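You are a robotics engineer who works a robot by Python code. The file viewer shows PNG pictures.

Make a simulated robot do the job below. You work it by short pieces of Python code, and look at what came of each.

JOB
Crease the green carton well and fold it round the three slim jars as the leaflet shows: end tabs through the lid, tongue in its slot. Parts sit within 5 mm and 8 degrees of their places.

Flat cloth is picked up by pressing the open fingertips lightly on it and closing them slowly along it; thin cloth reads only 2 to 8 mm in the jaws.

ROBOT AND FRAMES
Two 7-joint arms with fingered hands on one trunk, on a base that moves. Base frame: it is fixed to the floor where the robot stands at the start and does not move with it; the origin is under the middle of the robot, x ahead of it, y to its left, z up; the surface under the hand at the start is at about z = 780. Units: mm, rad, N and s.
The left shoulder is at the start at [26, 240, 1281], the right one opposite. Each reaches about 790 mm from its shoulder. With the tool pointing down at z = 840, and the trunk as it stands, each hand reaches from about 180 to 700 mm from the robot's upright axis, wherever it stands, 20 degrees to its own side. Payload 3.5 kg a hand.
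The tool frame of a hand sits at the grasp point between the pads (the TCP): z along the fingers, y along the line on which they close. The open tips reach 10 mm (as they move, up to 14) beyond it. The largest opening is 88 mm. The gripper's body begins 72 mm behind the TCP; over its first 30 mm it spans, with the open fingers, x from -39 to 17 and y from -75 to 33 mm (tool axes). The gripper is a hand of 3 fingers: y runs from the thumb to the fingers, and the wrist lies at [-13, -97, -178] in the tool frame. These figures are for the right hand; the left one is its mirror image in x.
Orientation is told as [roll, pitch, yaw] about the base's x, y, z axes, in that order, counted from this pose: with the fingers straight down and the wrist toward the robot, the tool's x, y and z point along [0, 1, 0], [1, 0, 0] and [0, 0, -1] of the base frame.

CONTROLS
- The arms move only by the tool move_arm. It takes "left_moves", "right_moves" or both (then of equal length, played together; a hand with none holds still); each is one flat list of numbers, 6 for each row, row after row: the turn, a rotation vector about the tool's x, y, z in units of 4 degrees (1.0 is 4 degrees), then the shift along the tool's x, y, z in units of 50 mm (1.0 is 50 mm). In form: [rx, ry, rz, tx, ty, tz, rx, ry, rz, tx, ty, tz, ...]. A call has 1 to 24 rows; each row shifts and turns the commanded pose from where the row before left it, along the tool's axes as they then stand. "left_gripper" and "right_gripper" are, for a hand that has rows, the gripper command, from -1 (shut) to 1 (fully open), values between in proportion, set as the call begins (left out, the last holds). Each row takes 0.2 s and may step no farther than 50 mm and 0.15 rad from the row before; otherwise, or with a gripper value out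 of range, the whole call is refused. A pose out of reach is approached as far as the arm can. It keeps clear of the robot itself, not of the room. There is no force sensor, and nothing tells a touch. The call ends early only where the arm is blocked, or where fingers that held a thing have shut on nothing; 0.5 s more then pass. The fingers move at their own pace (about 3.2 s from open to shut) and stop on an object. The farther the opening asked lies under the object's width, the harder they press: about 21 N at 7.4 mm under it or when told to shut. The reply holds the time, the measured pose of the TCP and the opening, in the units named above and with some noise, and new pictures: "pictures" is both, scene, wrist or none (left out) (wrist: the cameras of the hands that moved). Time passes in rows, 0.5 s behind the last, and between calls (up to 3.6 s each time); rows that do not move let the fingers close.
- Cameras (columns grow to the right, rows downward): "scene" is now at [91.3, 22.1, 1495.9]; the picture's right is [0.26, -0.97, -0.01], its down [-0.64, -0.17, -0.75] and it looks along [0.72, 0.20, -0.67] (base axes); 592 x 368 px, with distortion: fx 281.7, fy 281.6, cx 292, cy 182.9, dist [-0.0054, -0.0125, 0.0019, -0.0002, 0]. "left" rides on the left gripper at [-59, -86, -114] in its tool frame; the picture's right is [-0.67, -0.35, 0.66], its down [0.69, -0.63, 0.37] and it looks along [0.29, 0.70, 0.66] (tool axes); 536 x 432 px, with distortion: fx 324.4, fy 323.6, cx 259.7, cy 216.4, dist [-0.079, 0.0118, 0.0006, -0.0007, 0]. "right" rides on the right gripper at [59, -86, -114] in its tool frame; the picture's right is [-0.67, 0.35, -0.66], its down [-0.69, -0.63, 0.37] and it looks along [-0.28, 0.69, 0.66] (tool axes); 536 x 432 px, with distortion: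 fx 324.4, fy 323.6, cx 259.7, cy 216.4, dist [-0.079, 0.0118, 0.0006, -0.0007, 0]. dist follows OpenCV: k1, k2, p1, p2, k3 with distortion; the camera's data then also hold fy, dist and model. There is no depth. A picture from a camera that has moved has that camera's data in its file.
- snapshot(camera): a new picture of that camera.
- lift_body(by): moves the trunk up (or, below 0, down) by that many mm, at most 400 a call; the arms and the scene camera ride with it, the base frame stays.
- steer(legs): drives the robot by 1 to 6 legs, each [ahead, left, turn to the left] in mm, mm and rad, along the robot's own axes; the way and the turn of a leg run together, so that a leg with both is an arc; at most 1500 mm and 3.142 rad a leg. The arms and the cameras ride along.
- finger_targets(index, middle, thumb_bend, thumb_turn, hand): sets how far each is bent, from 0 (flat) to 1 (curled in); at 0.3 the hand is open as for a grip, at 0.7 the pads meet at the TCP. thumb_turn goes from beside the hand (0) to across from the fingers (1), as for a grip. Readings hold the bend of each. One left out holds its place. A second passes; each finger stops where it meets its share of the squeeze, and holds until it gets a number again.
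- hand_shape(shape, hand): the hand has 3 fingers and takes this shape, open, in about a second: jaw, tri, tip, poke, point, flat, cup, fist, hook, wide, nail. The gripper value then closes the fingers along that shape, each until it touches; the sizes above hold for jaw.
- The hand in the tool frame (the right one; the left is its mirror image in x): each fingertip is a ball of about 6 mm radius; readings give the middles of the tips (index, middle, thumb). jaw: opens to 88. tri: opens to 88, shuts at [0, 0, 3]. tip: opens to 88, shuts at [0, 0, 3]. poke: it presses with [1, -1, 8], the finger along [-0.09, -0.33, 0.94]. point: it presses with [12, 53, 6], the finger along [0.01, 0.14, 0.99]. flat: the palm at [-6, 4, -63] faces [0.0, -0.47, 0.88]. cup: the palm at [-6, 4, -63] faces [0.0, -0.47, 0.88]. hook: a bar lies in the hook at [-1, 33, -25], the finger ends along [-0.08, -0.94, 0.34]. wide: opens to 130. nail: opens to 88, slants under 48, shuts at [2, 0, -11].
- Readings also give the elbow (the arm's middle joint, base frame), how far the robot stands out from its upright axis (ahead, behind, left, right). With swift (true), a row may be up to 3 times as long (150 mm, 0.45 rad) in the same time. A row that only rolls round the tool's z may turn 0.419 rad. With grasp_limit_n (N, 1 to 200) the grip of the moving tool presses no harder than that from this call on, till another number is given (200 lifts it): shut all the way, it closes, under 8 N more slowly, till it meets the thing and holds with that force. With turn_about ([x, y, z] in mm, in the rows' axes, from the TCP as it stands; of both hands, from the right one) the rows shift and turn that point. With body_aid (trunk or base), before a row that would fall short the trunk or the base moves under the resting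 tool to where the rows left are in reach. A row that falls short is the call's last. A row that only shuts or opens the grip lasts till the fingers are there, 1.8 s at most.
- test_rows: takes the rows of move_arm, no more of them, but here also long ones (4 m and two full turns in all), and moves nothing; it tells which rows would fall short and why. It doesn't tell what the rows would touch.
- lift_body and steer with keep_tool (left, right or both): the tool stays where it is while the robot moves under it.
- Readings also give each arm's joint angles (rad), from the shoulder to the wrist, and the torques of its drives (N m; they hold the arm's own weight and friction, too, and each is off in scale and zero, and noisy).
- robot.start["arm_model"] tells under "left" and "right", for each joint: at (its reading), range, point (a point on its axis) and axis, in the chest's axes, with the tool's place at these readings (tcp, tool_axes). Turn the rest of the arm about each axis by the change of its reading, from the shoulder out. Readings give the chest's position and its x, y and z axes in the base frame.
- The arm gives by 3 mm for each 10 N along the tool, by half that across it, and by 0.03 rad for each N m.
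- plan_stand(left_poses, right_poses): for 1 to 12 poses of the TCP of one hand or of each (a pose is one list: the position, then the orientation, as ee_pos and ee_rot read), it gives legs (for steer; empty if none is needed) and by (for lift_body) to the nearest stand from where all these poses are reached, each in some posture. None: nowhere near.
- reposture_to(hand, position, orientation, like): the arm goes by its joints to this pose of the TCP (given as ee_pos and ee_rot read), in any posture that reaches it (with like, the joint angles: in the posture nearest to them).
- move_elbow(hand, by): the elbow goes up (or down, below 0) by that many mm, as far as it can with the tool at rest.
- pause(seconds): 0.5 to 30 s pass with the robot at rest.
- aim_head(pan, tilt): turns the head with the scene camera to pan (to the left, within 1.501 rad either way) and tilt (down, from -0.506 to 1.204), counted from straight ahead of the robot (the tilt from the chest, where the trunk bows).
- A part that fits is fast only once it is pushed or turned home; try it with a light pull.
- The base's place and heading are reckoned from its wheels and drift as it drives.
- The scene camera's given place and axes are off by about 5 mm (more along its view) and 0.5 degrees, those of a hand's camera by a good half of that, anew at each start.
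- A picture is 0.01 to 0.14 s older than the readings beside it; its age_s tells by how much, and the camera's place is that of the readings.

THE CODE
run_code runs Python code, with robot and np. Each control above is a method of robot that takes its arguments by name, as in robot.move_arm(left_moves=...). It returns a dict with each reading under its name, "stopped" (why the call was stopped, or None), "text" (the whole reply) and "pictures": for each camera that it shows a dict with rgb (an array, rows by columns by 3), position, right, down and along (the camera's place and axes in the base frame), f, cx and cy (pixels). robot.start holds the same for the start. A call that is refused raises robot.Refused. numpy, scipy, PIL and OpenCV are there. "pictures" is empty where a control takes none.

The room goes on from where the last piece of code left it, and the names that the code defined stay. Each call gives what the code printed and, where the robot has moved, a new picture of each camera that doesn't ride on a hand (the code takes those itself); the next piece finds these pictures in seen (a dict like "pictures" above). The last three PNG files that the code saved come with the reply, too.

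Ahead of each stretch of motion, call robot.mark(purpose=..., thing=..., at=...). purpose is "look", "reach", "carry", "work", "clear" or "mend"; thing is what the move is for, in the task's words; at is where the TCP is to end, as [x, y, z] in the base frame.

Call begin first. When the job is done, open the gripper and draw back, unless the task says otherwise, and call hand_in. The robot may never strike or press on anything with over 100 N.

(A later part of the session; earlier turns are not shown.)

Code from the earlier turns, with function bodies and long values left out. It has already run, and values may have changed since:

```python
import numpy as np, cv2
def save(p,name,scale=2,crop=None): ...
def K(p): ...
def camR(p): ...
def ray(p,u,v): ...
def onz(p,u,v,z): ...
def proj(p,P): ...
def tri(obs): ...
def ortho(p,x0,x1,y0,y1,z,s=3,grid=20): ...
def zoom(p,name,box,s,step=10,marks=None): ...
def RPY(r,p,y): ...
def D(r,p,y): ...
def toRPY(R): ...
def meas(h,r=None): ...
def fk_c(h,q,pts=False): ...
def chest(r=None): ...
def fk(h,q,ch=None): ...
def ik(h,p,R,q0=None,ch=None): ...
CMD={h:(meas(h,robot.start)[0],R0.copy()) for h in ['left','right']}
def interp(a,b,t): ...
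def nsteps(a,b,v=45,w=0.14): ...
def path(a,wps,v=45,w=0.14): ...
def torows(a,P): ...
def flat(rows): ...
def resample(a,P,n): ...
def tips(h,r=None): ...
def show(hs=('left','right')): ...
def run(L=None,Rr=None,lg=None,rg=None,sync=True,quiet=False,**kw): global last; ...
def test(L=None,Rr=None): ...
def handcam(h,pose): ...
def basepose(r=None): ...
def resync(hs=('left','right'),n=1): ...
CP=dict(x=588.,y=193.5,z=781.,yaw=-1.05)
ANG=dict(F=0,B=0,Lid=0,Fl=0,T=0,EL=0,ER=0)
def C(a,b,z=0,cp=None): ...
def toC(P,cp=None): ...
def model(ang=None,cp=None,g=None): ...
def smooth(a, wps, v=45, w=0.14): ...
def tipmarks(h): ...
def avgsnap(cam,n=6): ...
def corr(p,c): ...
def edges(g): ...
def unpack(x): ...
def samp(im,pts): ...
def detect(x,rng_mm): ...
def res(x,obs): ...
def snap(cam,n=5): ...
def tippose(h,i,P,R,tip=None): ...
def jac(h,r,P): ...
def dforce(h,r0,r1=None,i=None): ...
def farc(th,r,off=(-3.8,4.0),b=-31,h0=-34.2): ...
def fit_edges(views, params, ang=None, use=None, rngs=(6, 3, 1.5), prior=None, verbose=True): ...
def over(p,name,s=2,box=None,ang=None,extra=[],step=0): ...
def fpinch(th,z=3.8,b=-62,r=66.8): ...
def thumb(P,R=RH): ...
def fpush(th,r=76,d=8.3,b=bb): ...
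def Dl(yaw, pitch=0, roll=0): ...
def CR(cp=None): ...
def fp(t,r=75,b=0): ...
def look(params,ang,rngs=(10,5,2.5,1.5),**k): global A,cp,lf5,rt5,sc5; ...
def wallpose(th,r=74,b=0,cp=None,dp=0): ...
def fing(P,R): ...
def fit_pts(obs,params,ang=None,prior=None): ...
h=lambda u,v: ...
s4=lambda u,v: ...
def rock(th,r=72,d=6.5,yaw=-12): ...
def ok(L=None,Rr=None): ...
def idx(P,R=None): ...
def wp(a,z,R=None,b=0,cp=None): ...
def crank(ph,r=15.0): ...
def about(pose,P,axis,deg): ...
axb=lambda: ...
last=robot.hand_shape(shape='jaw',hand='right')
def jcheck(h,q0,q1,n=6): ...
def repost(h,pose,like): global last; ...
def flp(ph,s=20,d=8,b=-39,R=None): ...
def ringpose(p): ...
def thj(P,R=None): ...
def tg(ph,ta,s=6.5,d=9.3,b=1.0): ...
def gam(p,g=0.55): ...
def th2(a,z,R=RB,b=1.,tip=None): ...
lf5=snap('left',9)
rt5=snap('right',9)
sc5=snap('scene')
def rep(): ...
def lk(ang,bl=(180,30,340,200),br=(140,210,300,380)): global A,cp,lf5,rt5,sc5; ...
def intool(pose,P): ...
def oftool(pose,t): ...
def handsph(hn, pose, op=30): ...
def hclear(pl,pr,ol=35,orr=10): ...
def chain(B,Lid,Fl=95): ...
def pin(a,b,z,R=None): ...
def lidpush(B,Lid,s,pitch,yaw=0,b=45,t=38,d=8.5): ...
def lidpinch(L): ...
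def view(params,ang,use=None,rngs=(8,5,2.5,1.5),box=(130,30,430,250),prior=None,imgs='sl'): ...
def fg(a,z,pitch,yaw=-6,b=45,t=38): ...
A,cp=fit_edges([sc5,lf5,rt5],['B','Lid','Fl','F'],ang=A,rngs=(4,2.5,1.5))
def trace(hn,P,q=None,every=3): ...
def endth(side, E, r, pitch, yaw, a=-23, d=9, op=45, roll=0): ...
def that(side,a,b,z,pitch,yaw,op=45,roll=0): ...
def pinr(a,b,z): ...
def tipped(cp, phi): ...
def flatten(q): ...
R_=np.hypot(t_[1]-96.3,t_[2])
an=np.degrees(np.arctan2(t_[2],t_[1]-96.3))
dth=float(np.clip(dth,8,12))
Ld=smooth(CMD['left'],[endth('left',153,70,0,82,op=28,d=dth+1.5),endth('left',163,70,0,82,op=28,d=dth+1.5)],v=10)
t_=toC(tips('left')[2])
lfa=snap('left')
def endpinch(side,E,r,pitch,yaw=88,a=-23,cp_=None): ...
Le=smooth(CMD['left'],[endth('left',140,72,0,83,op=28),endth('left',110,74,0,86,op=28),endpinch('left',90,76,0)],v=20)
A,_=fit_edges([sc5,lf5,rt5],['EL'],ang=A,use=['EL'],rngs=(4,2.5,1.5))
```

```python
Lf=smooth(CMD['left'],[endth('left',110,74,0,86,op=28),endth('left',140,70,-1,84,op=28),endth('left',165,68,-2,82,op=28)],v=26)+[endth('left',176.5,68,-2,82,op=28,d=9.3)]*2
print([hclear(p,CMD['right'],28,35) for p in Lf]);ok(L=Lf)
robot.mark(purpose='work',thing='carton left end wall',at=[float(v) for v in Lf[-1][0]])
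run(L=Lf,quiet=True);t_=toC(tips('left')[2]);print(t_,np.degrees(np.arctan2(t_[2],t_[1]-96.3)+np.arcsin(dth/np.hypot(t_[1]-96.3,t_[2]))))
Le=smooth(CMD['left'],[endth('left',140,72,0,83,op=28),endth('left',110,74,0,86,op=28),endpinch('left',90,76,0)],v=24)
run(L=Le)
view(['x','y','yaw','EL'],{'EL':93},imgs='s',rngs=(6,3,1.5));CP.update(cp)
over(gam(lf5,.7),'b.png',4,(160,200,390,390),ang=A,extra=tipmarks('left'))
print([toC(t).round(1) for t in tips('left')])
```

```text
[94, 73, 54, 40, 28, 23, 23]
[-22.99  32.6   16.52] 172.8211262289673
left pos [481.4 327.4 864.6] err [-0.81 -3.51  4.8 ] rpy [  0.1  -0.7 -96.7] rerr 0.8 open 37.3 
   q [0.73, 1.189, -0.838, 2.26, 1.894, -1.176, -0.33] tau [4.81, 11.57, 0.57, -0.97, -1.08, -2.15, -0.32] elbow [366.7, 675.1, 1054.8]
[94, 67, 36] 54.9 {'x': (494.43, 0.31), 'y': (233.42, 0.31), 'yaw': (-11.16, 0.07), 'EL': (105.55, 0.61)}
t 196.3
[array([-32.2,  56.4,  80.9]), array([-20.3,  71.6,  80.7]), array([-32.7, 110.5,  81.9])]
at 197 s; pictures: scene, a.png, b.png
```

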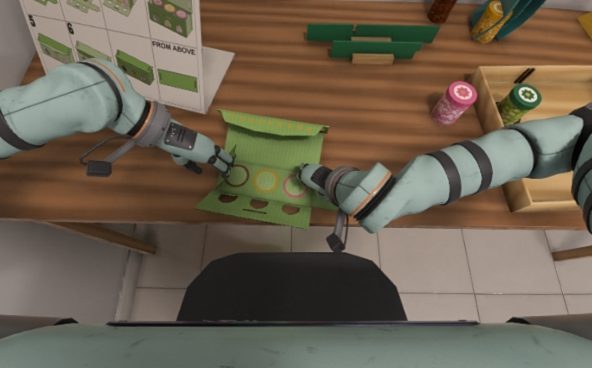

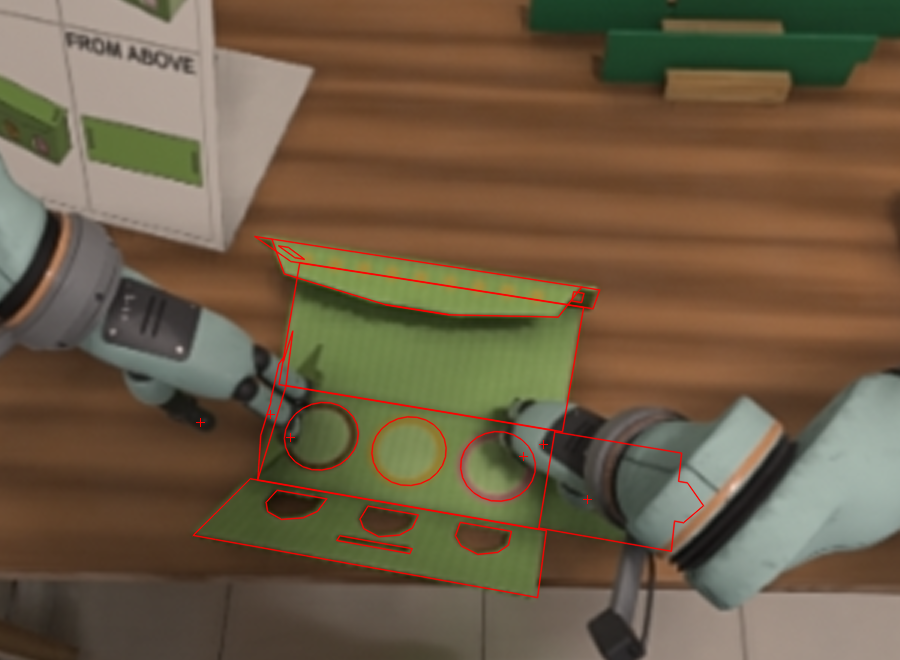

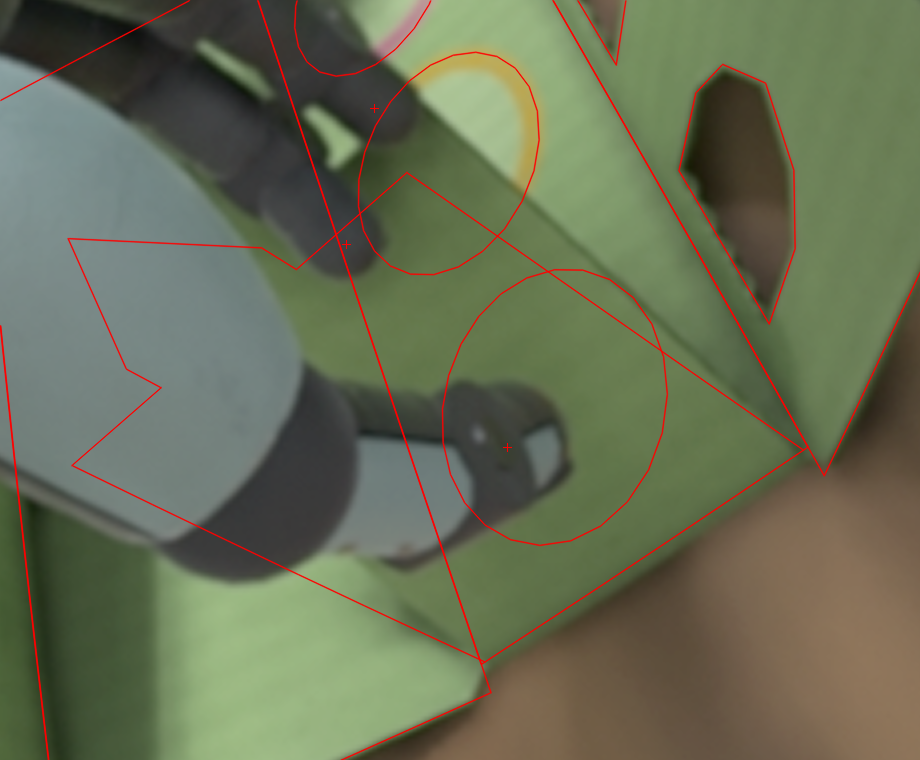

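```python
print(dforce('left',dict(last,**{'left_joint torques':[11.68,6.65,4.03,1.39,0.21,0.17,0.03]}),i=0))
p0,R_=CMD['left'];e_b=CR()[:,1]
Lg=[(p0-7*e_b+[0,0,14],R_),(p0-2*e_b+[0,0,27],R_),(p0+3*e_b+[0,0,28],R_)]
robot.mark(purpose='mend',thing='carton left end wall',at=[float(v) for v in Lg[-1][0]])
run(L=Lg)
view(['x','y','yaw','EL'],{'EL':93},imgs='s',rngs=(6,3,1.5));CP.update(cp)
over(gam(lf5,.7),'b.png',4,(160,200,390,420),ang=A,extra=tipmarks('left'))
print([toC(t).round(1) for t in tips('left')],[toC(t).round(1) for t in tips('right')])
```

```text
[ 0.73 -6.2  12.04]
STOPPED time_s: 198.2
left_ee_pos: [481.4, 332.5, 885.6]
left_ee_rot: [0.002, 0.003, -1.691]
left_opening: 28.4
left_shape: jaw
left_bend: [0.57, 0.58, 0.56, 1.0]
left_fingertips: [[-4.9, 20.7, 3.4], [8.0, 20.4, 2.6], [-0.1, -20.9, 1.6]]
left_joint angles: [0.782, 1.232, -0.82, 2.302, 1.95, -1.206, -0.279]
left_joint torques: [10.31, 7.67, 4.06, 1.44, 0.2, 0.27, 0.0]
left_elbow: [367.0, 679.8, 1071.9]
right_ee_pos: [475.0, 132.9, 795.3]
right_ee_rot: [-0.192, 0.011, 0.818]
right_opening: 32.4
right_shape: jaw
right_bend: [0.55, 0.55, 0.55, 1.0]
right_fingertips: [[6.8, 22.1, 4.2], [-9.7, 22.9, 2.4], [0.0, -23.8, 2.6]]
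right_joint angles: [1.075, 0.773, -1.573, 2.358, 0.684, -1.571, 1.555]
right_joint torques: [8.11, 2.33, 3.12, 2.55, 0.11, 0.02, -0.08]
right_elbow: [451.1, -199.8, 1021.4]
left joints allow a turn about the tool's z of: [3.84, -0.524]
trunk travel left (down, up): [-224.0, 230.0]
robot x, y, heading: [154.9, 187.3, -0.009]
stands out: [405.0, 261.0, 560.0, 451.0]
chest position: [166.5, 187.5, 1146.5]
chest axes: [[0.9896, -0.011, -0.1431], [0.0111, 0.9999, -0.0006], [0.1431, -0.001, 0.9897]]
head pan, tilt: [0.002, 1.051]
stopped in row 3 (left hand): the held thing left the tool; the commanded pose is now the measured one
Traceback (most recent call last):
  File "code102", line 6, in <module>
    run(L=Lg)
    ~~~^^^^^^
  File "code7", line 51, in run
    raise RuntimeError('stopped')
RuntimeError: stopped
at 198 s; pictures: scene
```

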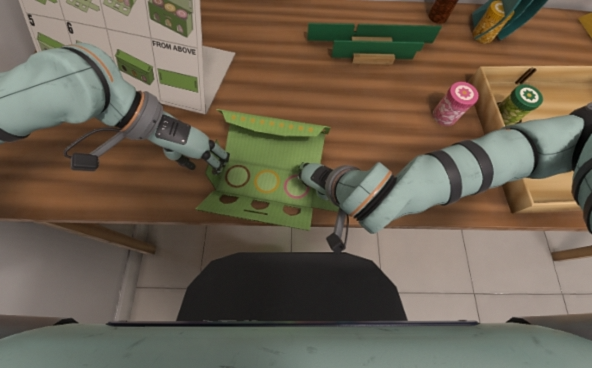

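```python
resync()
view(['x','y','yaw','EL','B','Lid','F'],{'EL':93},imgs='s',rngs=(6,3,1.5));CP.update(cp)
over(gam(lf5,.7),'b.png',4,(160,200,390,420),ang=A,extra=tipmarks('left'))
print([toC(t).round(1) for t in tips('left')],[toC(t).round(1) for t in tips('right')])
```

```text
[100, 69, 40] 53.9 {'x': (493.78, 0.34), 'y': (232.94, 0.31), 'yaw': (-11.18, 0.07), 'EL': (91.88, 0.52), 'B': (19.99, 0.52), 'Lid': (94.44, 0.64), 'F': (47.06, 0.12)}
t 198.2
[array([-34.8,  74.3, 101.3]), array([-21.9,  75.5, 102.2]), array([-33.1, 116.1, 103.3])] [array([  7.6, -80. ,   8.8]), array([ 21.5, -87.6,  13.7]), array([ -11.2, -122.3,   12.2])]
at 198 s; pictures: a.png, b.png
```

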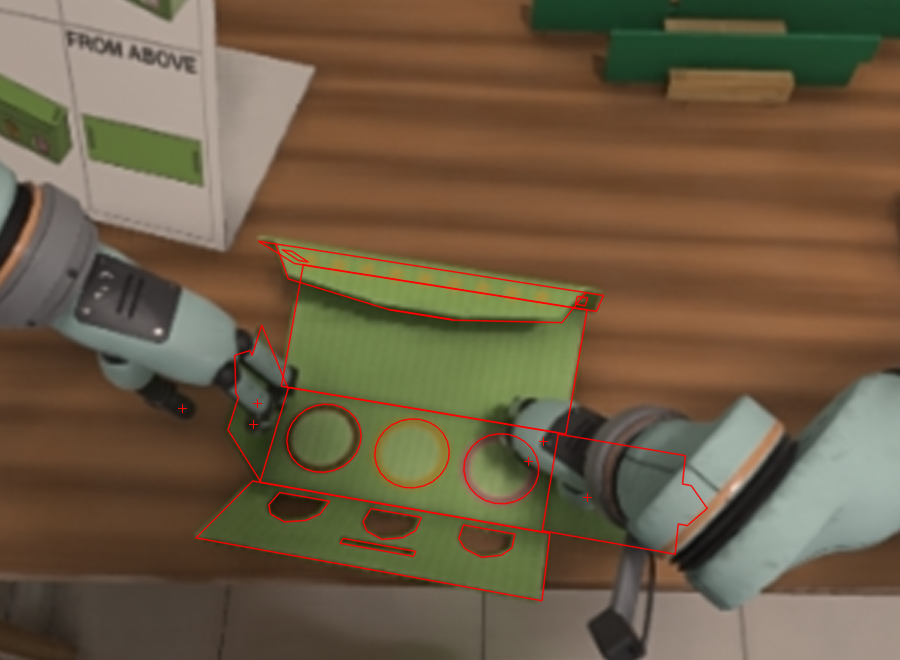

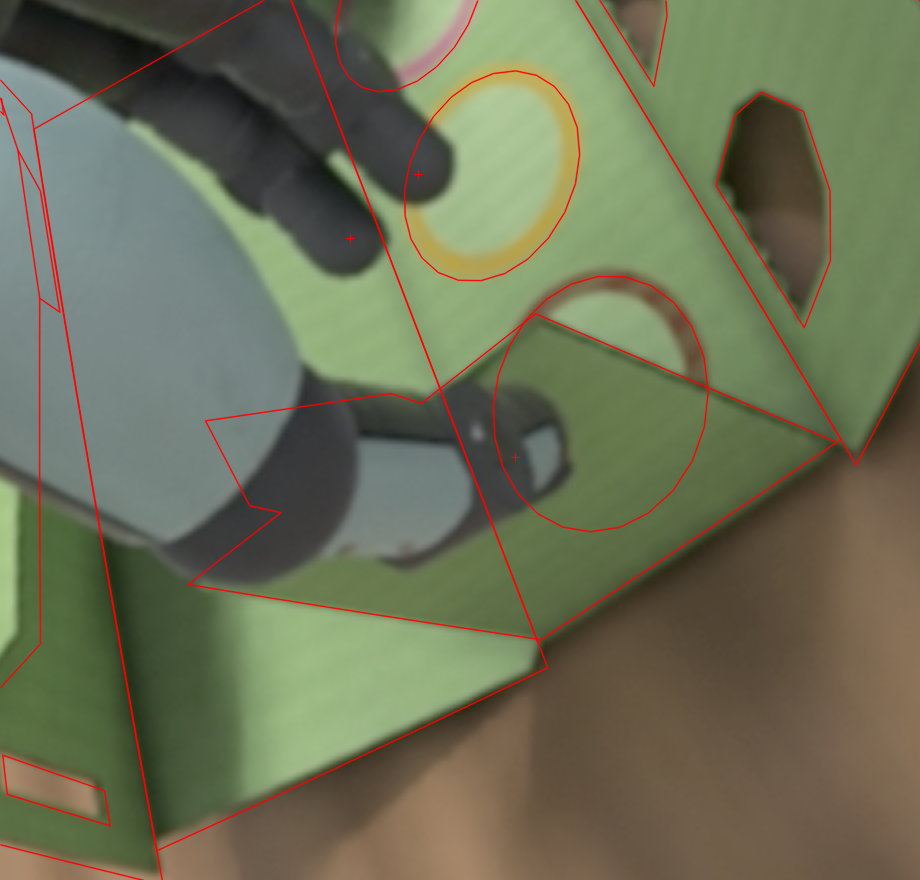

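```python
ANG.update(EL=90)
Lp=endpinch('left',90,74,0,yaw=90,a=-14)
Lh=smooth(CMD['left'],[endpinch('left',91,92,0,yaw=88,a=-20),Lp],v=14)
CN=dict(CP,x=535.,y=222.,yaw=-3.)
def carry(pose,c0,c1):
    Q=CR(c1)@CR(c0).T;return (C(0,0,0,c1)+Q@(pose[0]-C(0,0,0,c0)),Q@pose[1])
def mixcp(c0,c1,u): return {k:c0[k]*(1-u)+c1[k]*u for k in c0}
Lt=[]
for u in np.linspace(0,1,7)[1:]:
    q=tipped(mixcp(CP,CN,u),19*u);q['z']+=2.0*min(1,3*u);Lt.append(carry(Lp,CP,q))
old=dict(CP);CP.update(CN)
Rend=[that('right',-22,-185,62,-18,64,45,-5),that('right',-24,-208,35,-38,76)]
CP.update(old)
Rup=path(CMD['right'],[(CMD['right'][0]+[0,-3,25],CMD['right'][1])],v=13)
Rout=smooth(Rup[-1],[(Rup[-1][0]+[8,-25,25],Rup[-1][1])]+Rend,v=28)
trace('left',Lh+Lt);trace('right',Rup+Rout);ok(L=Lh+Lt,Rr=Rup+Rout)
robot.mark(purpose='reach',thing='carton left end wall',at=[float(v) for v in Lp[0]])
run(L=Lh,quiet=True)
run(L=[Lp],lg=-1,grasp_limit_n=18)
print([toC(t).round(1) for t in tips('left')]);rl2=last
view(['x','y','yaw','EL'],{'EL':90},imgs='sl',rngs=(6,3,1.5))
```

```text
0 [ 0.79  1.19 -0.83  2.24  1.97 -1.23 -0.34] 0.0 0.06
3 [ 0.82  1.12 -0.87  2.1   2.04 -1.29 -0.4 ] 0.0 0.06
6 [ 0.94  1.04 -0.93  1.91  2.23 -1.4  -0.32] 0.0 0.07
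8 [ 1.01  0.99 -0.96  1.76  2.35 -1.48 -0.29] 0.0 0.08
0 [ 1.1   0.79 -1.55  2.39  0.73 -1.58  1.56] 0.0 0.04
3 [ 0.73  0.93 -1.06  2.49  0.84 -1.52  1.1 ] 0.1 0.43
6 [ 0.65  1.3  -1.04  2.35  0.75 -0.47  0.49] 0.0 0.34
9 [ 0.84  1.38 -1.47  2.07  0.36  0.49  0.31] 0.0 0.28
left pos [497.6 328.5 857.3] err [-1.3  -2.61 -0.5 ] rpy [   0.1   -0.1 -101. ] rerr 0.23 open 0.5 
   q [0.775, 1.152, -0.857, 2.176, 1.972, -1.243, -0.428] tau [12.65, 7.21, 4.33, 1.26, 0.27, 0.23, -0.02] elbow [377.5, 664.2, 1054.4]
[array([-18.6,  92.1,  74.2]), array([-6.3, 92.4, 73.6]), array([-14.8, 101.7,  75.4])]
[95, 72, 38] 75.7 {'x': (494.08, 0.31), 'y': (233.04, 0.3), 'yaw': (-11.48, 0.06), 'EL': (89.21, 0.45)}
t 202.3
at 202 s; pictures: scene, a.png, b.png
```

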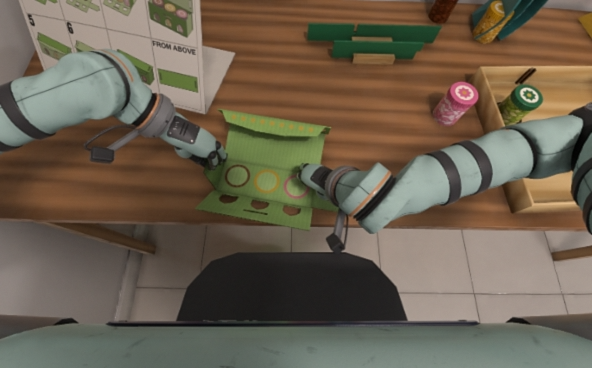

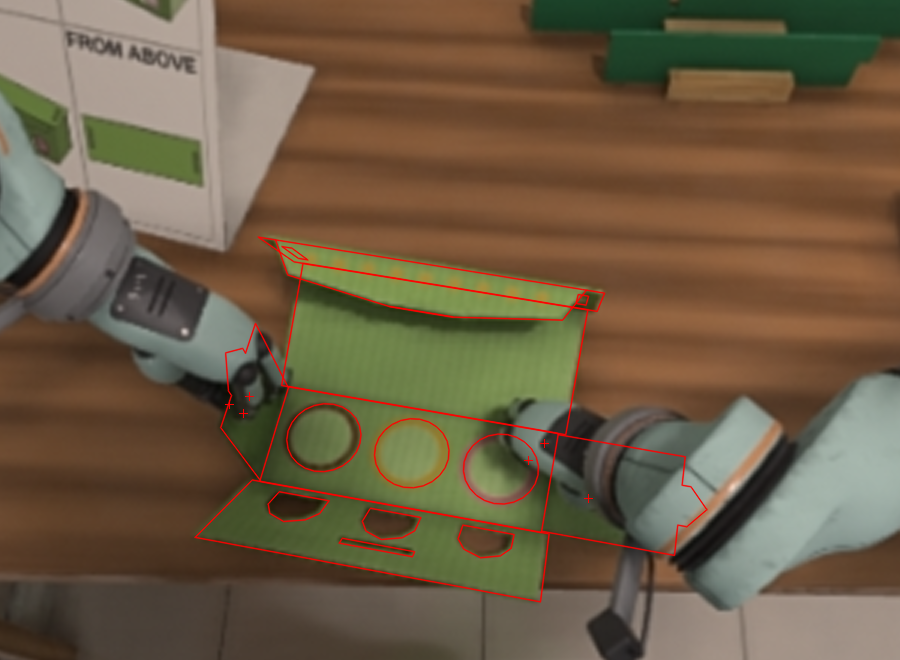

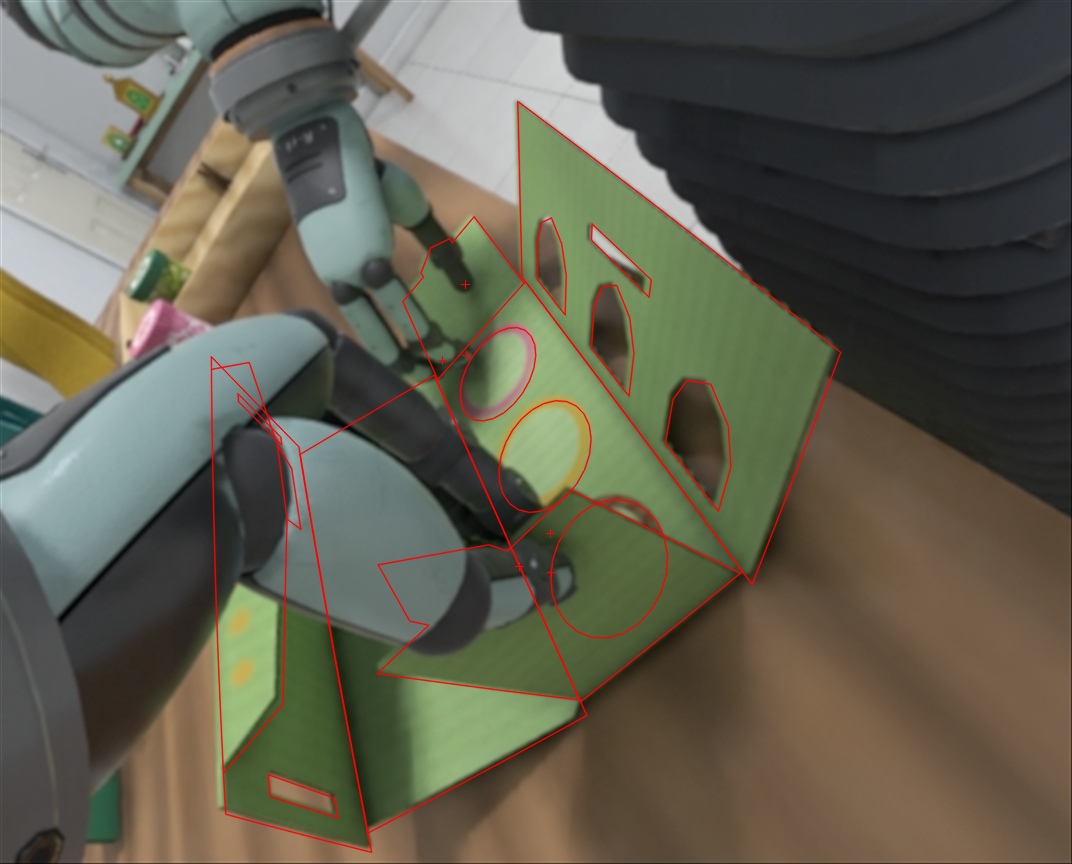

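```python
old=dict(CP);CP.update(CN)
Rout=smooth(Rup[-1],[that('right',-30,-135,45,6,68,40,-6),that('right',-24,-175,50,2,92),that('right',-24,-200,48,-22,96),that('right',-24,-206,32,-38,92)],v=28)
Rin=path(Rout[-1],[that('right',-23,-200,10,-40,90),that('right',-23,-173,8,-40,90)],v=14)
Rarc=[endpinch('right',E,76,p,yaw=90) for E,p in ((20,-38),(32,-29),(45,-17),(58,-5),(70,5),(82,10))]
Rfin=smooth(Rarc[-1],[endth('right',110,74,6,82,op=45),endth('right',140,70,2,76,op=45),endth('right',176,66,-1,72,op=45)],v=22)
print(len(Rout),len(Rin),len(Rarc),len(Rfin));trace('right',Rup+Rout+Rin+Rarc+Rfin,every=2)
Lflat=carry(Lp,old,CN);print([hclear(Lflat,p,0,45) for p in Rfin])
CP.update(old)
```

```text
11 4 6 7
0 [ 1.1   0.79 -1.55  2.39  0.73 -1.59  1.56] 0.0 0.04
2 [ 1.2   0.89 -1.52  2.36  0.84 -1.34  1.32] 0.0 0.27
4 [ 1.3   1.01 -1.56  2.26  1.05 -0.95  0.8 ] 0.0 0.25
6 [ 1.37  1.12 -1.64  2.21  1.39 -0.66  0.15] 0.0 0.36
8 [ 1.17  1.24 -1.48  2.15  1.92 -0.56 -0.62] 0.0 0.38
10 [ 0.78  1.27 -1.12  2.04  2.48 -0.71 -1.24] 0.0 0.27
12 [ 0.47  1.18 -0.86  1.9   2.81 -0.87 -1.57] 0.0 0.16
14 [ 0.44  1.12 -0.87  1.84  2.84 -0.86 -1.65] 0.0 0.03
16 [ 0.49  1.08 -0.94  1.85  2.8  -0.77 -1.66] 0.0 0.04
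18 [ 0.66  1.21 -1.07  2.    2.56 -0.61 -1.42] 0.0 0.22
20 [ 1.17  1.18 -1.4   2.19  1.67 -0.66 -0.23] 0.0 0.66
22 [ 1.39  0.98 -1.48  2.17  1.6  -0.99  0.25] 0.0 0.14
24 [ 1.39  0.87 -1.47  2.13  1.47 -0.98  0.44] 0.0 0.1
26 [ 1.35  0.77 -1.46  2.08  1.3  -0.97  0.64] 0.0 0.1
28 [ 1.26  0.69 -1.46  2.02  1.09 -0.94  0.78] 0.0 0.1
29 [ 1.22  0.66 -1.48  1.99  0.99 -0.91  0.83] 0.0 0.1
[93, 74, 56, 41, 33, 31, 32]
at 202 s; pictures: none, as the robot has not moved
```

```python
old=dict(CP);CP.update(CN)
Rout=smooth(Rup[-1],[that('right',-34,-138,50,6,68,40,-6),that('right',-24,-175,54,2,92),that('right',-24,-200,50,-20,96),that('right',-24,-206,32,-36,93)],v=28)
CP.update(old);COLD=old
ok(L=Lt,Rr=Rup+Rout)
robot.mark(purpose='reach',thing='carton right end wall',at=[float(v) for v in Rout[-1][0]])
run(L=[Lp]*3+resample(Lp,Lt,9),Rr=Rup+Rout,sync=False)
CP.update(tipped(CN,19))
view(['x','y','z','pitch','roll','yaw','B','Lid','F','EL','ER'],{'B':20,'Lid':92},imgs='sr',rngs=(10,5,2.5,1.5));CT=dict(cp);CF0=flatten(cp);CP.update(CF0);print(CP)
print([toC(t).round(1) for t in tips('left')],[toC(t).round(1) for t in tips('right')],toC(C(-24,-184,-1.8,CT)))
```

```text
left pos [553.5 319.8 873.9] err [-0.38  1.36  1.95] rpy [-18.6  -0.2 -93. ] rerr 0.44 open 0.4 
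   q [1.004, 1.004, -0.963, 1.78, 2.346, -1.457, -0.297] tau [15.54, 6.88, 4.94, 1.08, 0.42, 0.19, -0.03] elbow [430.5, 623.6, 1057.0]
right pos [499.9  40.  830.9] err [-0.35  0.93 -1.26] rpy [  0.1 -35.8  89.7] rerr 0.36 open 33.6 
   q [0.543, 1.216, -0.955, 1.929, 2.806, -0.813, -1.588] tau [7.41, 7.7, 5.0, 2.18, 0.36, 0.03, 0.06] elbow [315.5, -318.0, 1038.6]
[64, 104, 12] 27.4 {'x': (542.42, 0.43), 'y': (227.19, 0.47), 'z': (793.24, 0.46), 'pitch': (19.62, 0.32), 'roll': (0.6, 0.14), 'yaw': (0.13, 0.1), 'B': (21.3, 0.67), 'Lid': (108.55, 0.67), 'F': (46.94, 0.37), 'EL': (92.77, 0.72), 'ER': (0.91, 0.38)}
t 206.0
{'x': np.float64(540.3184939695286), 'y': np.float64(227.18476392745058), 'z': 780.8015470570243, 'yaw': 0.1252809134168885, 'pitch': 0, 'roll': 0}
[array([ 8.7, 90.7, 91.4]), array([21.6, 91.3, 86.9]), array([15.1, 99.3, 92.6])] [array([ -45.5, -166. ,   60.7]), array([ -31. , -167.2,   61.5]), array([ -41. , -204.9,   34.1])] [ -21.76 -183.97   16.99]
at 206 s; pictures: scene, a.png, c.png
```

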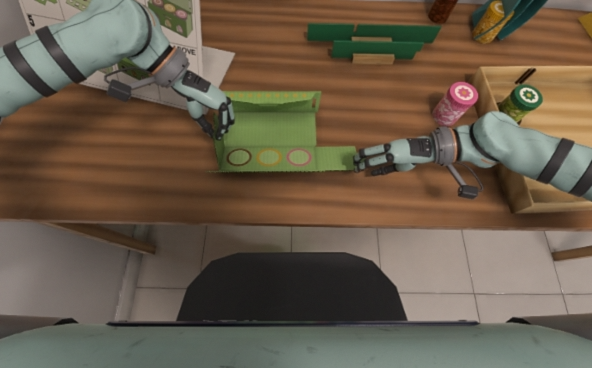

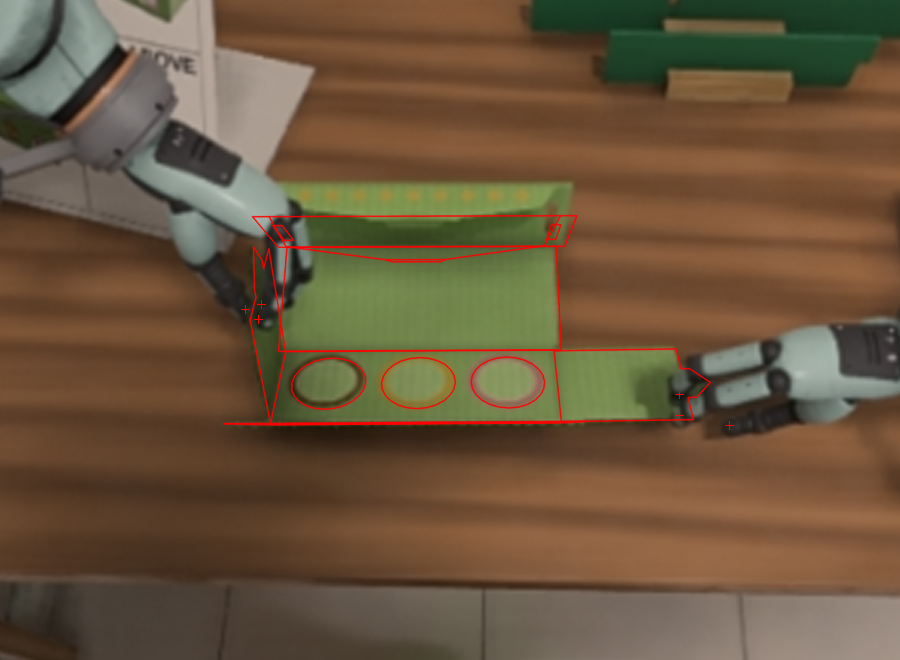

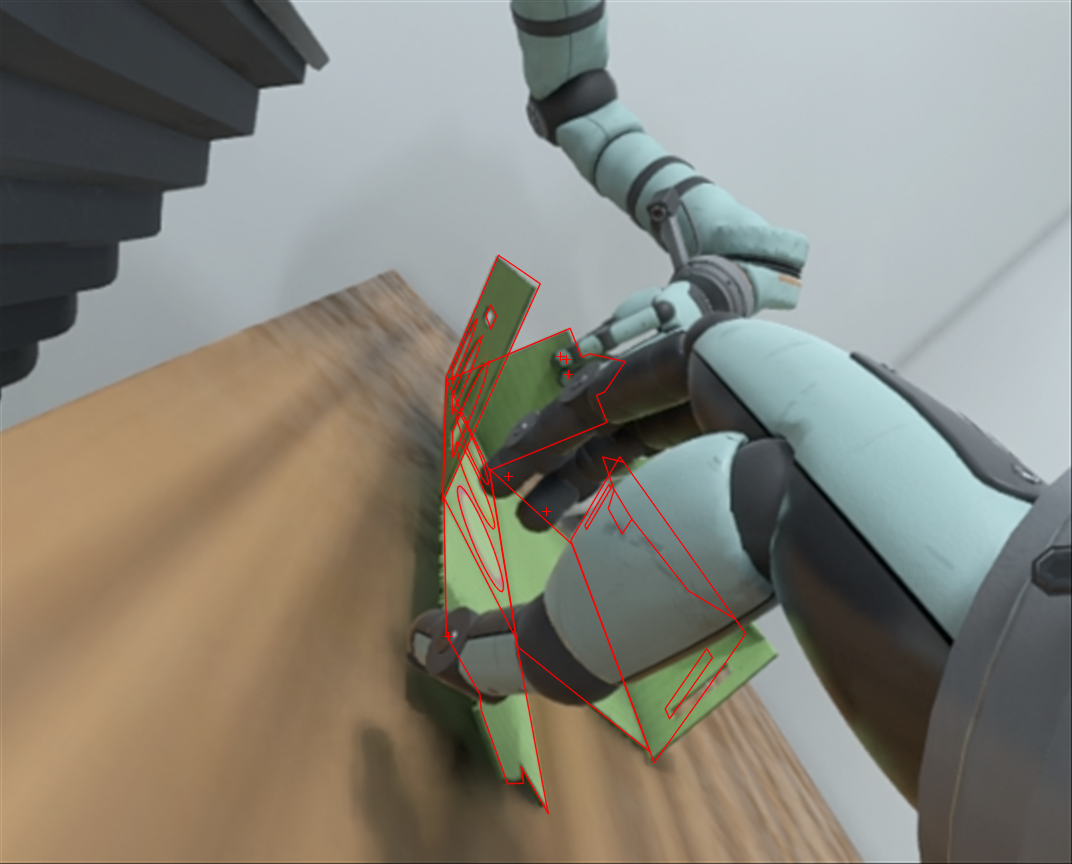

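```python
Rin=smooth(CMD['right'],[that('right',-28,-202,16,-37,91,35),that('right',-24,-192,8.5,-38,90,35),that('right',-22,-172,8.5,-38,90,35)],v=13)
ok(Rr=Rin);robot.mark(purpose='reach',thing='carton right end wall',at=[float(v) for v in Rin[-1][0]])
run(Rr=Rin)
Hb=C(36.2,0,0,CT);eb=CR(CF0)[:,1];p0=CMD['left']
Lu=[]
for u in np.linspace(0,1,5)[1:]:
    p=about(p0,Hb,eb,-19*u);Lu.append((p[0]+[0,0,-2*u],p[1]))
print(Lu[-1][0][2],Lp[0][2],np.degrees(toRPY(Lu[-1][1])))
Lu.append((np.r_[Lu[-1][0][:2],Lp[0][2]-2.5],Lu[-1][1]))
ok(L=Lu);robot.mark(purpose='work',thing='carton floor',at=[float(v) for v in Lu[-1][0]])
run(L=Lu)
view(['x','y','yaw','roll','z','B','Lid','F','EL','ER'],{'B':21,'Lid':91,'ER':13},imgs='sr',rngs=(6,3,1.5));print(cp)
CP.update(x=cp['x'],y=cp['y'],yaw=cp['yaw'])
print([toC(t).round(1) for t in tips('left')],[toC(t).round(1) for t in tips('right')],dforce('left',rl2))
```

```text
right pos [518.2  72.6 804.4] err [-0.46  0.56 -1.92] rpy [  0.  -37.7  90.2] rerr 0.3 open 33.6 
   q [0.504, 1.009, -0.867, 1.794, 2.648, -0.883, -1.471] tau [7.58, 6.09, 4.86, 2.63, 0.48, 0.18, 0.0] elbow [321.9, -287.5, 988.5]
857.693256051881 857.8015470570243 [ -0.03   1.02 -92.83]
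left pos [524.2 316.9 855.9] err [-1.32 -1.48  0.6 ] rpy [ -0.3   0.7 -92.7] rerr 0.44 open 0.4 
   q [0.831, 1.105, -0.895, 2.122, 1.873, -1.194, -0.274] tau [12.72, 7.28, 3.65, 0.94, 0.02, -0.08, -0.02] elbow [388.8, 656.1, 1052.5]
[105, 96, 17] 24.1 {'x': (538.9, 0.4), 'y': (231.0, 0.44), 'yaw': (-0.16, 0.07), 'roll': (-3.28, 0.13), 'z': (785.87, 0.41), 'B': (20.21, 0.51), 'Lid': (80.95, 2.34), 'F': (47.75, 0.17), 'EL': (101.68, 0.6), 'ER': (2.65, 0.34)}
t 208.8
{'x': 538.9047715325214, 'y': 231.00325576507535, 'z': 785.8682803614105, 'yaw': -0.16163015764433666, 'pitch': 0, 'roll': -3.2808580506523395}
[array([-20.4,  84.6,  72.7]), array([-6.5, 83.8, 71.4]), array([-13.2,  92.6,  75.2])] [array([ -25.5, -137.8,   35.1]), array([ -11. , -138.8,   35.9]), array([ -20.4, -175.7,    7.2])] [-0.3  -1.03  1.85]
at 209 s; pictures: scene, a.png, c.png
```

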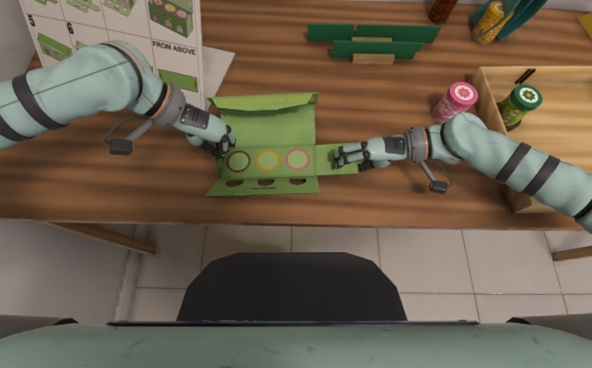

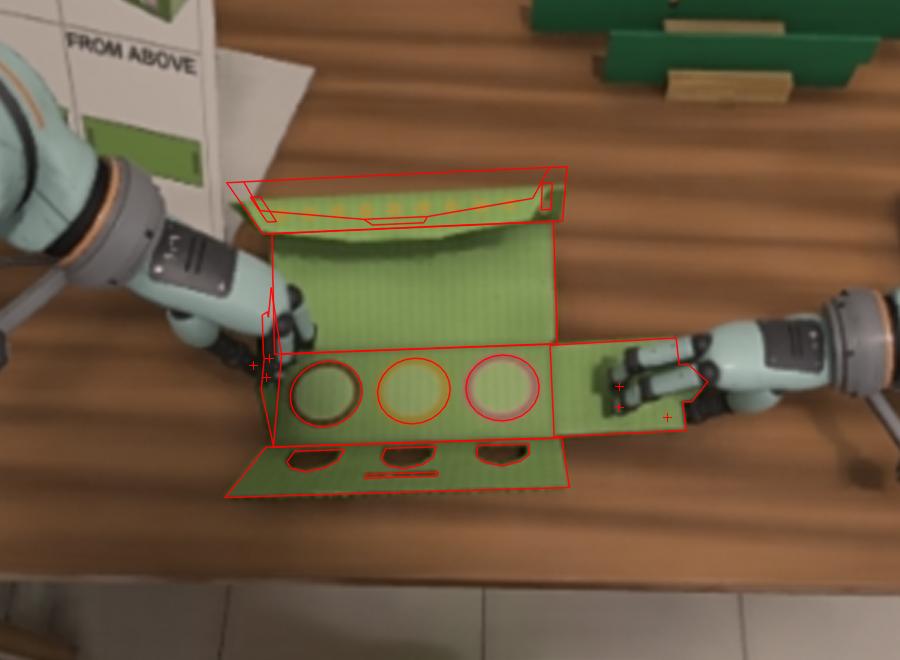

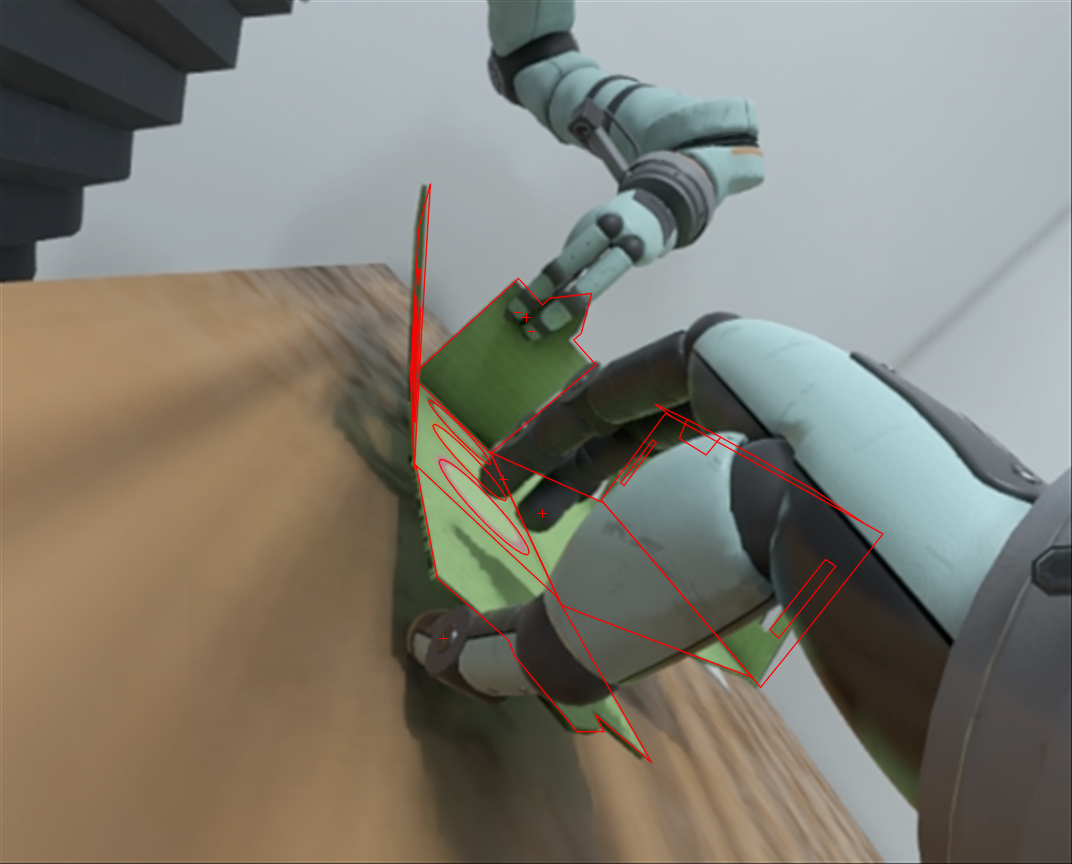

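```python
Lq=(CMD['left'][0]+[0,7,-1.5],CMD['left'][1])
P_=endpinch('right',24,71,-38,yaw=90,a=-21)
rows=path(CMD['right'],[P_],v=2.0)
print(len(rows));ok(L=[Lq],Rr=rows)
robot.mark(purpose='work',thing='carton right end wall',at=[float(v) for v in P_[0]])
run(L=path(CMD['left'],[Lq],v=4),quiet=True)
run(Rr=resample(CMD['right'],rows,7),rg=-1,grasp_limit_n=8)
view(['x','y','yaw','roll','z','B','F','EL','ER'],{'B':21,'Lid':91,'ER':24,'EL':92},imgs='sl',rngs=(6,3,1.5));print(cp)
CP.update(x=cp['x'],y=cp['y'],yaw=cp['yaw'])
print([toC(t).round(1) for t in tips('left')],[toC(t).round(1) for t in tips('right')],dforce('left',rl2))
```

```text
4
right pos [515.7  69.6 807. ] err [-1.74  1.95 -4.13] rpy [  0.  -37.8  89.7] rerr 0.22 open 6.3 
   q [0.428, 0.972, -0.75, 1.805, 2.567, -0.946, -1.379] tau [6.54, 7.41, 5.29, 2.04, 0.3, -0.06, 0.03] elbow [306.8, -284.3, 969.8]
[109, 101, 21] 39.2 {'x': (538.31, 0.38), 'y': (230.13, 0.46), 'yaw': (-0.56, 0.07), 'roll': (-0.44, 0.13), 'z': (780.15, 0.41), 'B': (21.02, 0.41), 'F': (47.72, 0.16), 'EL': (92.44, 0.62), 'ER': (20.22, 0.33)}
t 211.5
{'x': 538.3146644003281, 'y': 230.1322245494148, 'z': 780.153922272236, 'yaw': -0.5645739993030745, 'pitch': 0, 'roll': -0.4444620711152331}
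[array([-18.5,  91. ,  73.3]), array([-7. , 91.3, 74.3]), array([-14. ,  99.7,  75.8])] [array([ -24.4, -154.5,   26.4]), array([ -12.4, -154.5,   28.1]), array([ -20.8, -167.9,   19.5])] [-1.46  0.67  6.44]
at 211 s; pictures: scene, a.png, b.png
```

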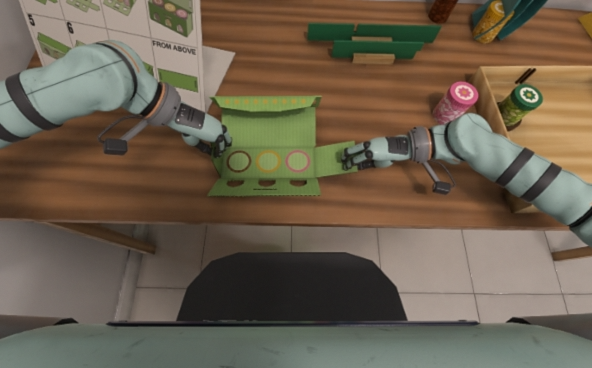

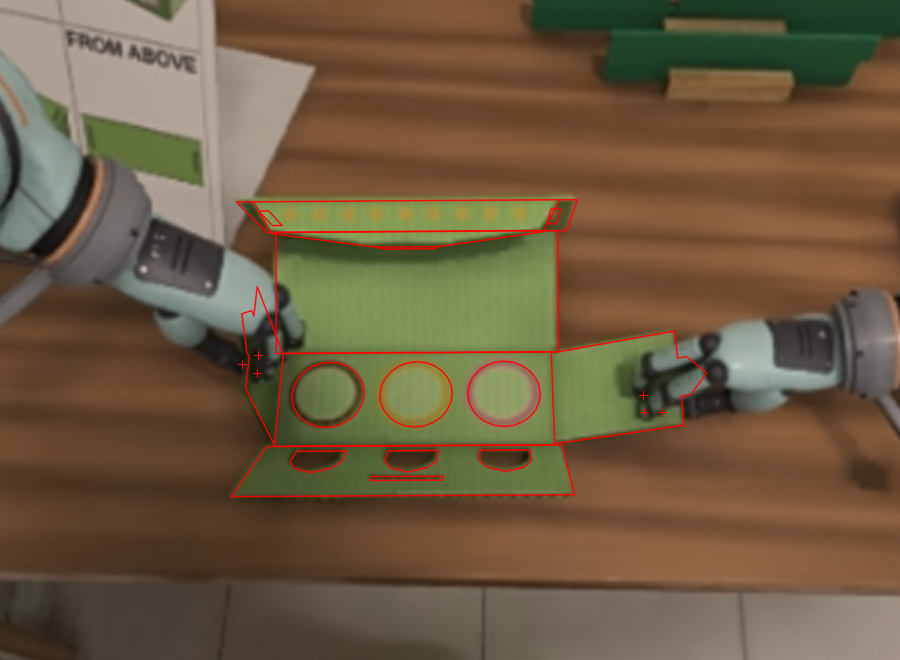

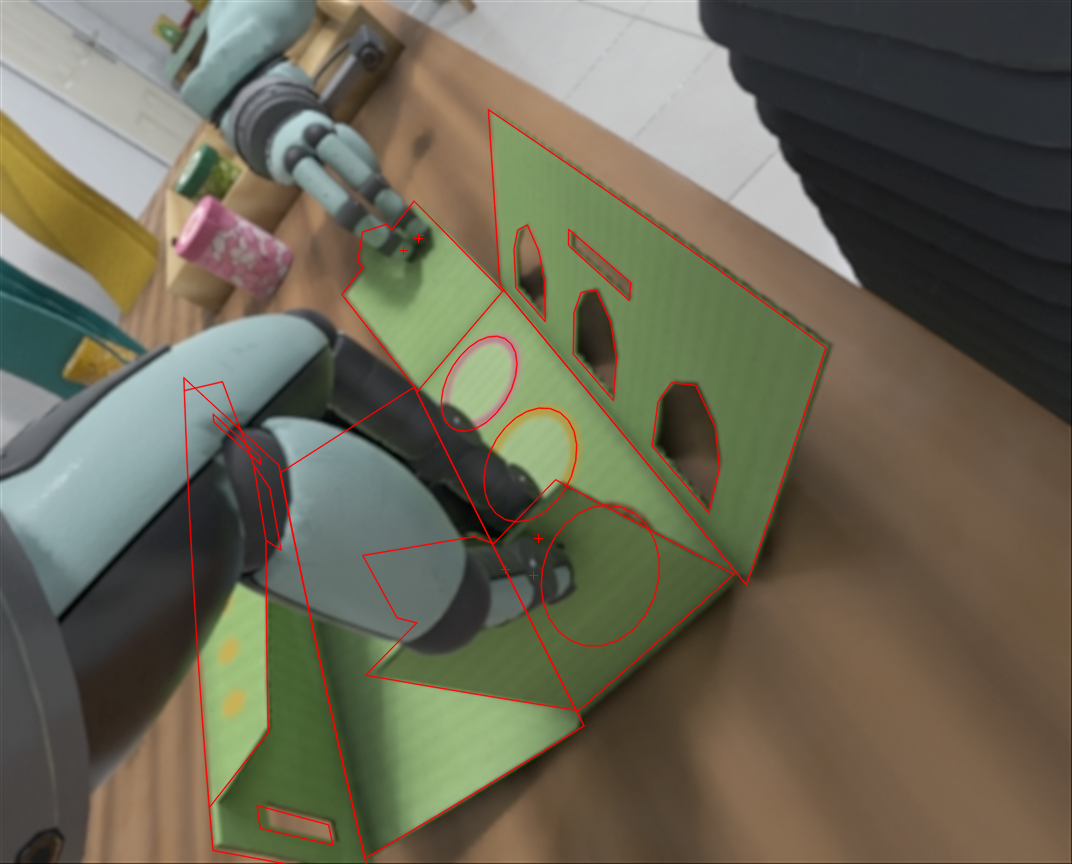

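```python
Rarc=smooth(CMD['right'],[endpinch('right',E,70,p,yaw=90,a=-21) for E,p in ((36,-30),(50,-17),(64,-5),(78,5),(90,8))],v=11)
print(len(Rarc));ok(Rr=Rarc)
robot.mark(purpose='work',thing='carton right end wall',at=[float(v) for v in Rarc[-1][0]])
run(Rr=Rarc)
view(['x','y','yaw','roll','z','B','F','EL','ER'],{'B':21,'Lid':91,'ER':90,'EL':92},imgs='sl',rngs=(6,3,1.5));print(cp)
CP.update(x=cp['x'],y=cp['y'],yaw=cp['yaw'])
print([toC(t).round(1) for t in tips('left')],[toC(t).round(1) for t in tips('right')],dforce('left',rl2))
```

```text
8
right pos [514.9 134.2 852.3] err [-1.46  0.74 -1.47] rpy [ 0.   8.4 89.4] rerr 0.42 open 1.8 
   q [1.295, 0.901, -1.372, 2.103, 1.616, -1.065, 0.187] tau [10.73, 3.17, 4.59, 1.09, 0.15, 0.17, -0.04] elbow [472.7, -214.4, 1096.6]
[87, 90, 103] 58.8 {'x': (537.73, 0.33), 'y': (230.86, 0.35), 'yaw': (-1.14, 0.06), 'roll': (0.08, 0.1), 'z': (779.9, 0.39), 'B': (21.97, 0.42), 'F': (47.52, 0.14), 'EL': (91.67, 0.4), 'ER': (90.67, 0.69)}
t 213.6
{'x': 537.7298869900474, 'y': 230.8570824441785, 'z': 779.9017549836792, 'yaw': -1.143707713917716, 'pitch': 0, 'roll': 0.07714495724632803}
[array([-17.8,  90.1,  73.8]), array([-7.3, 90.6, 74.1]), array([-14.5,  98.9,  75.6])] [array([-27.4, -96.3,  67.4]), array([-12.3, -94.1,  69.2]), array([ -20.8, -106.1,   70.6])] [-0.81  0.51  5.55]
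at 214 s; pictures: scene, a.png, b.png
```

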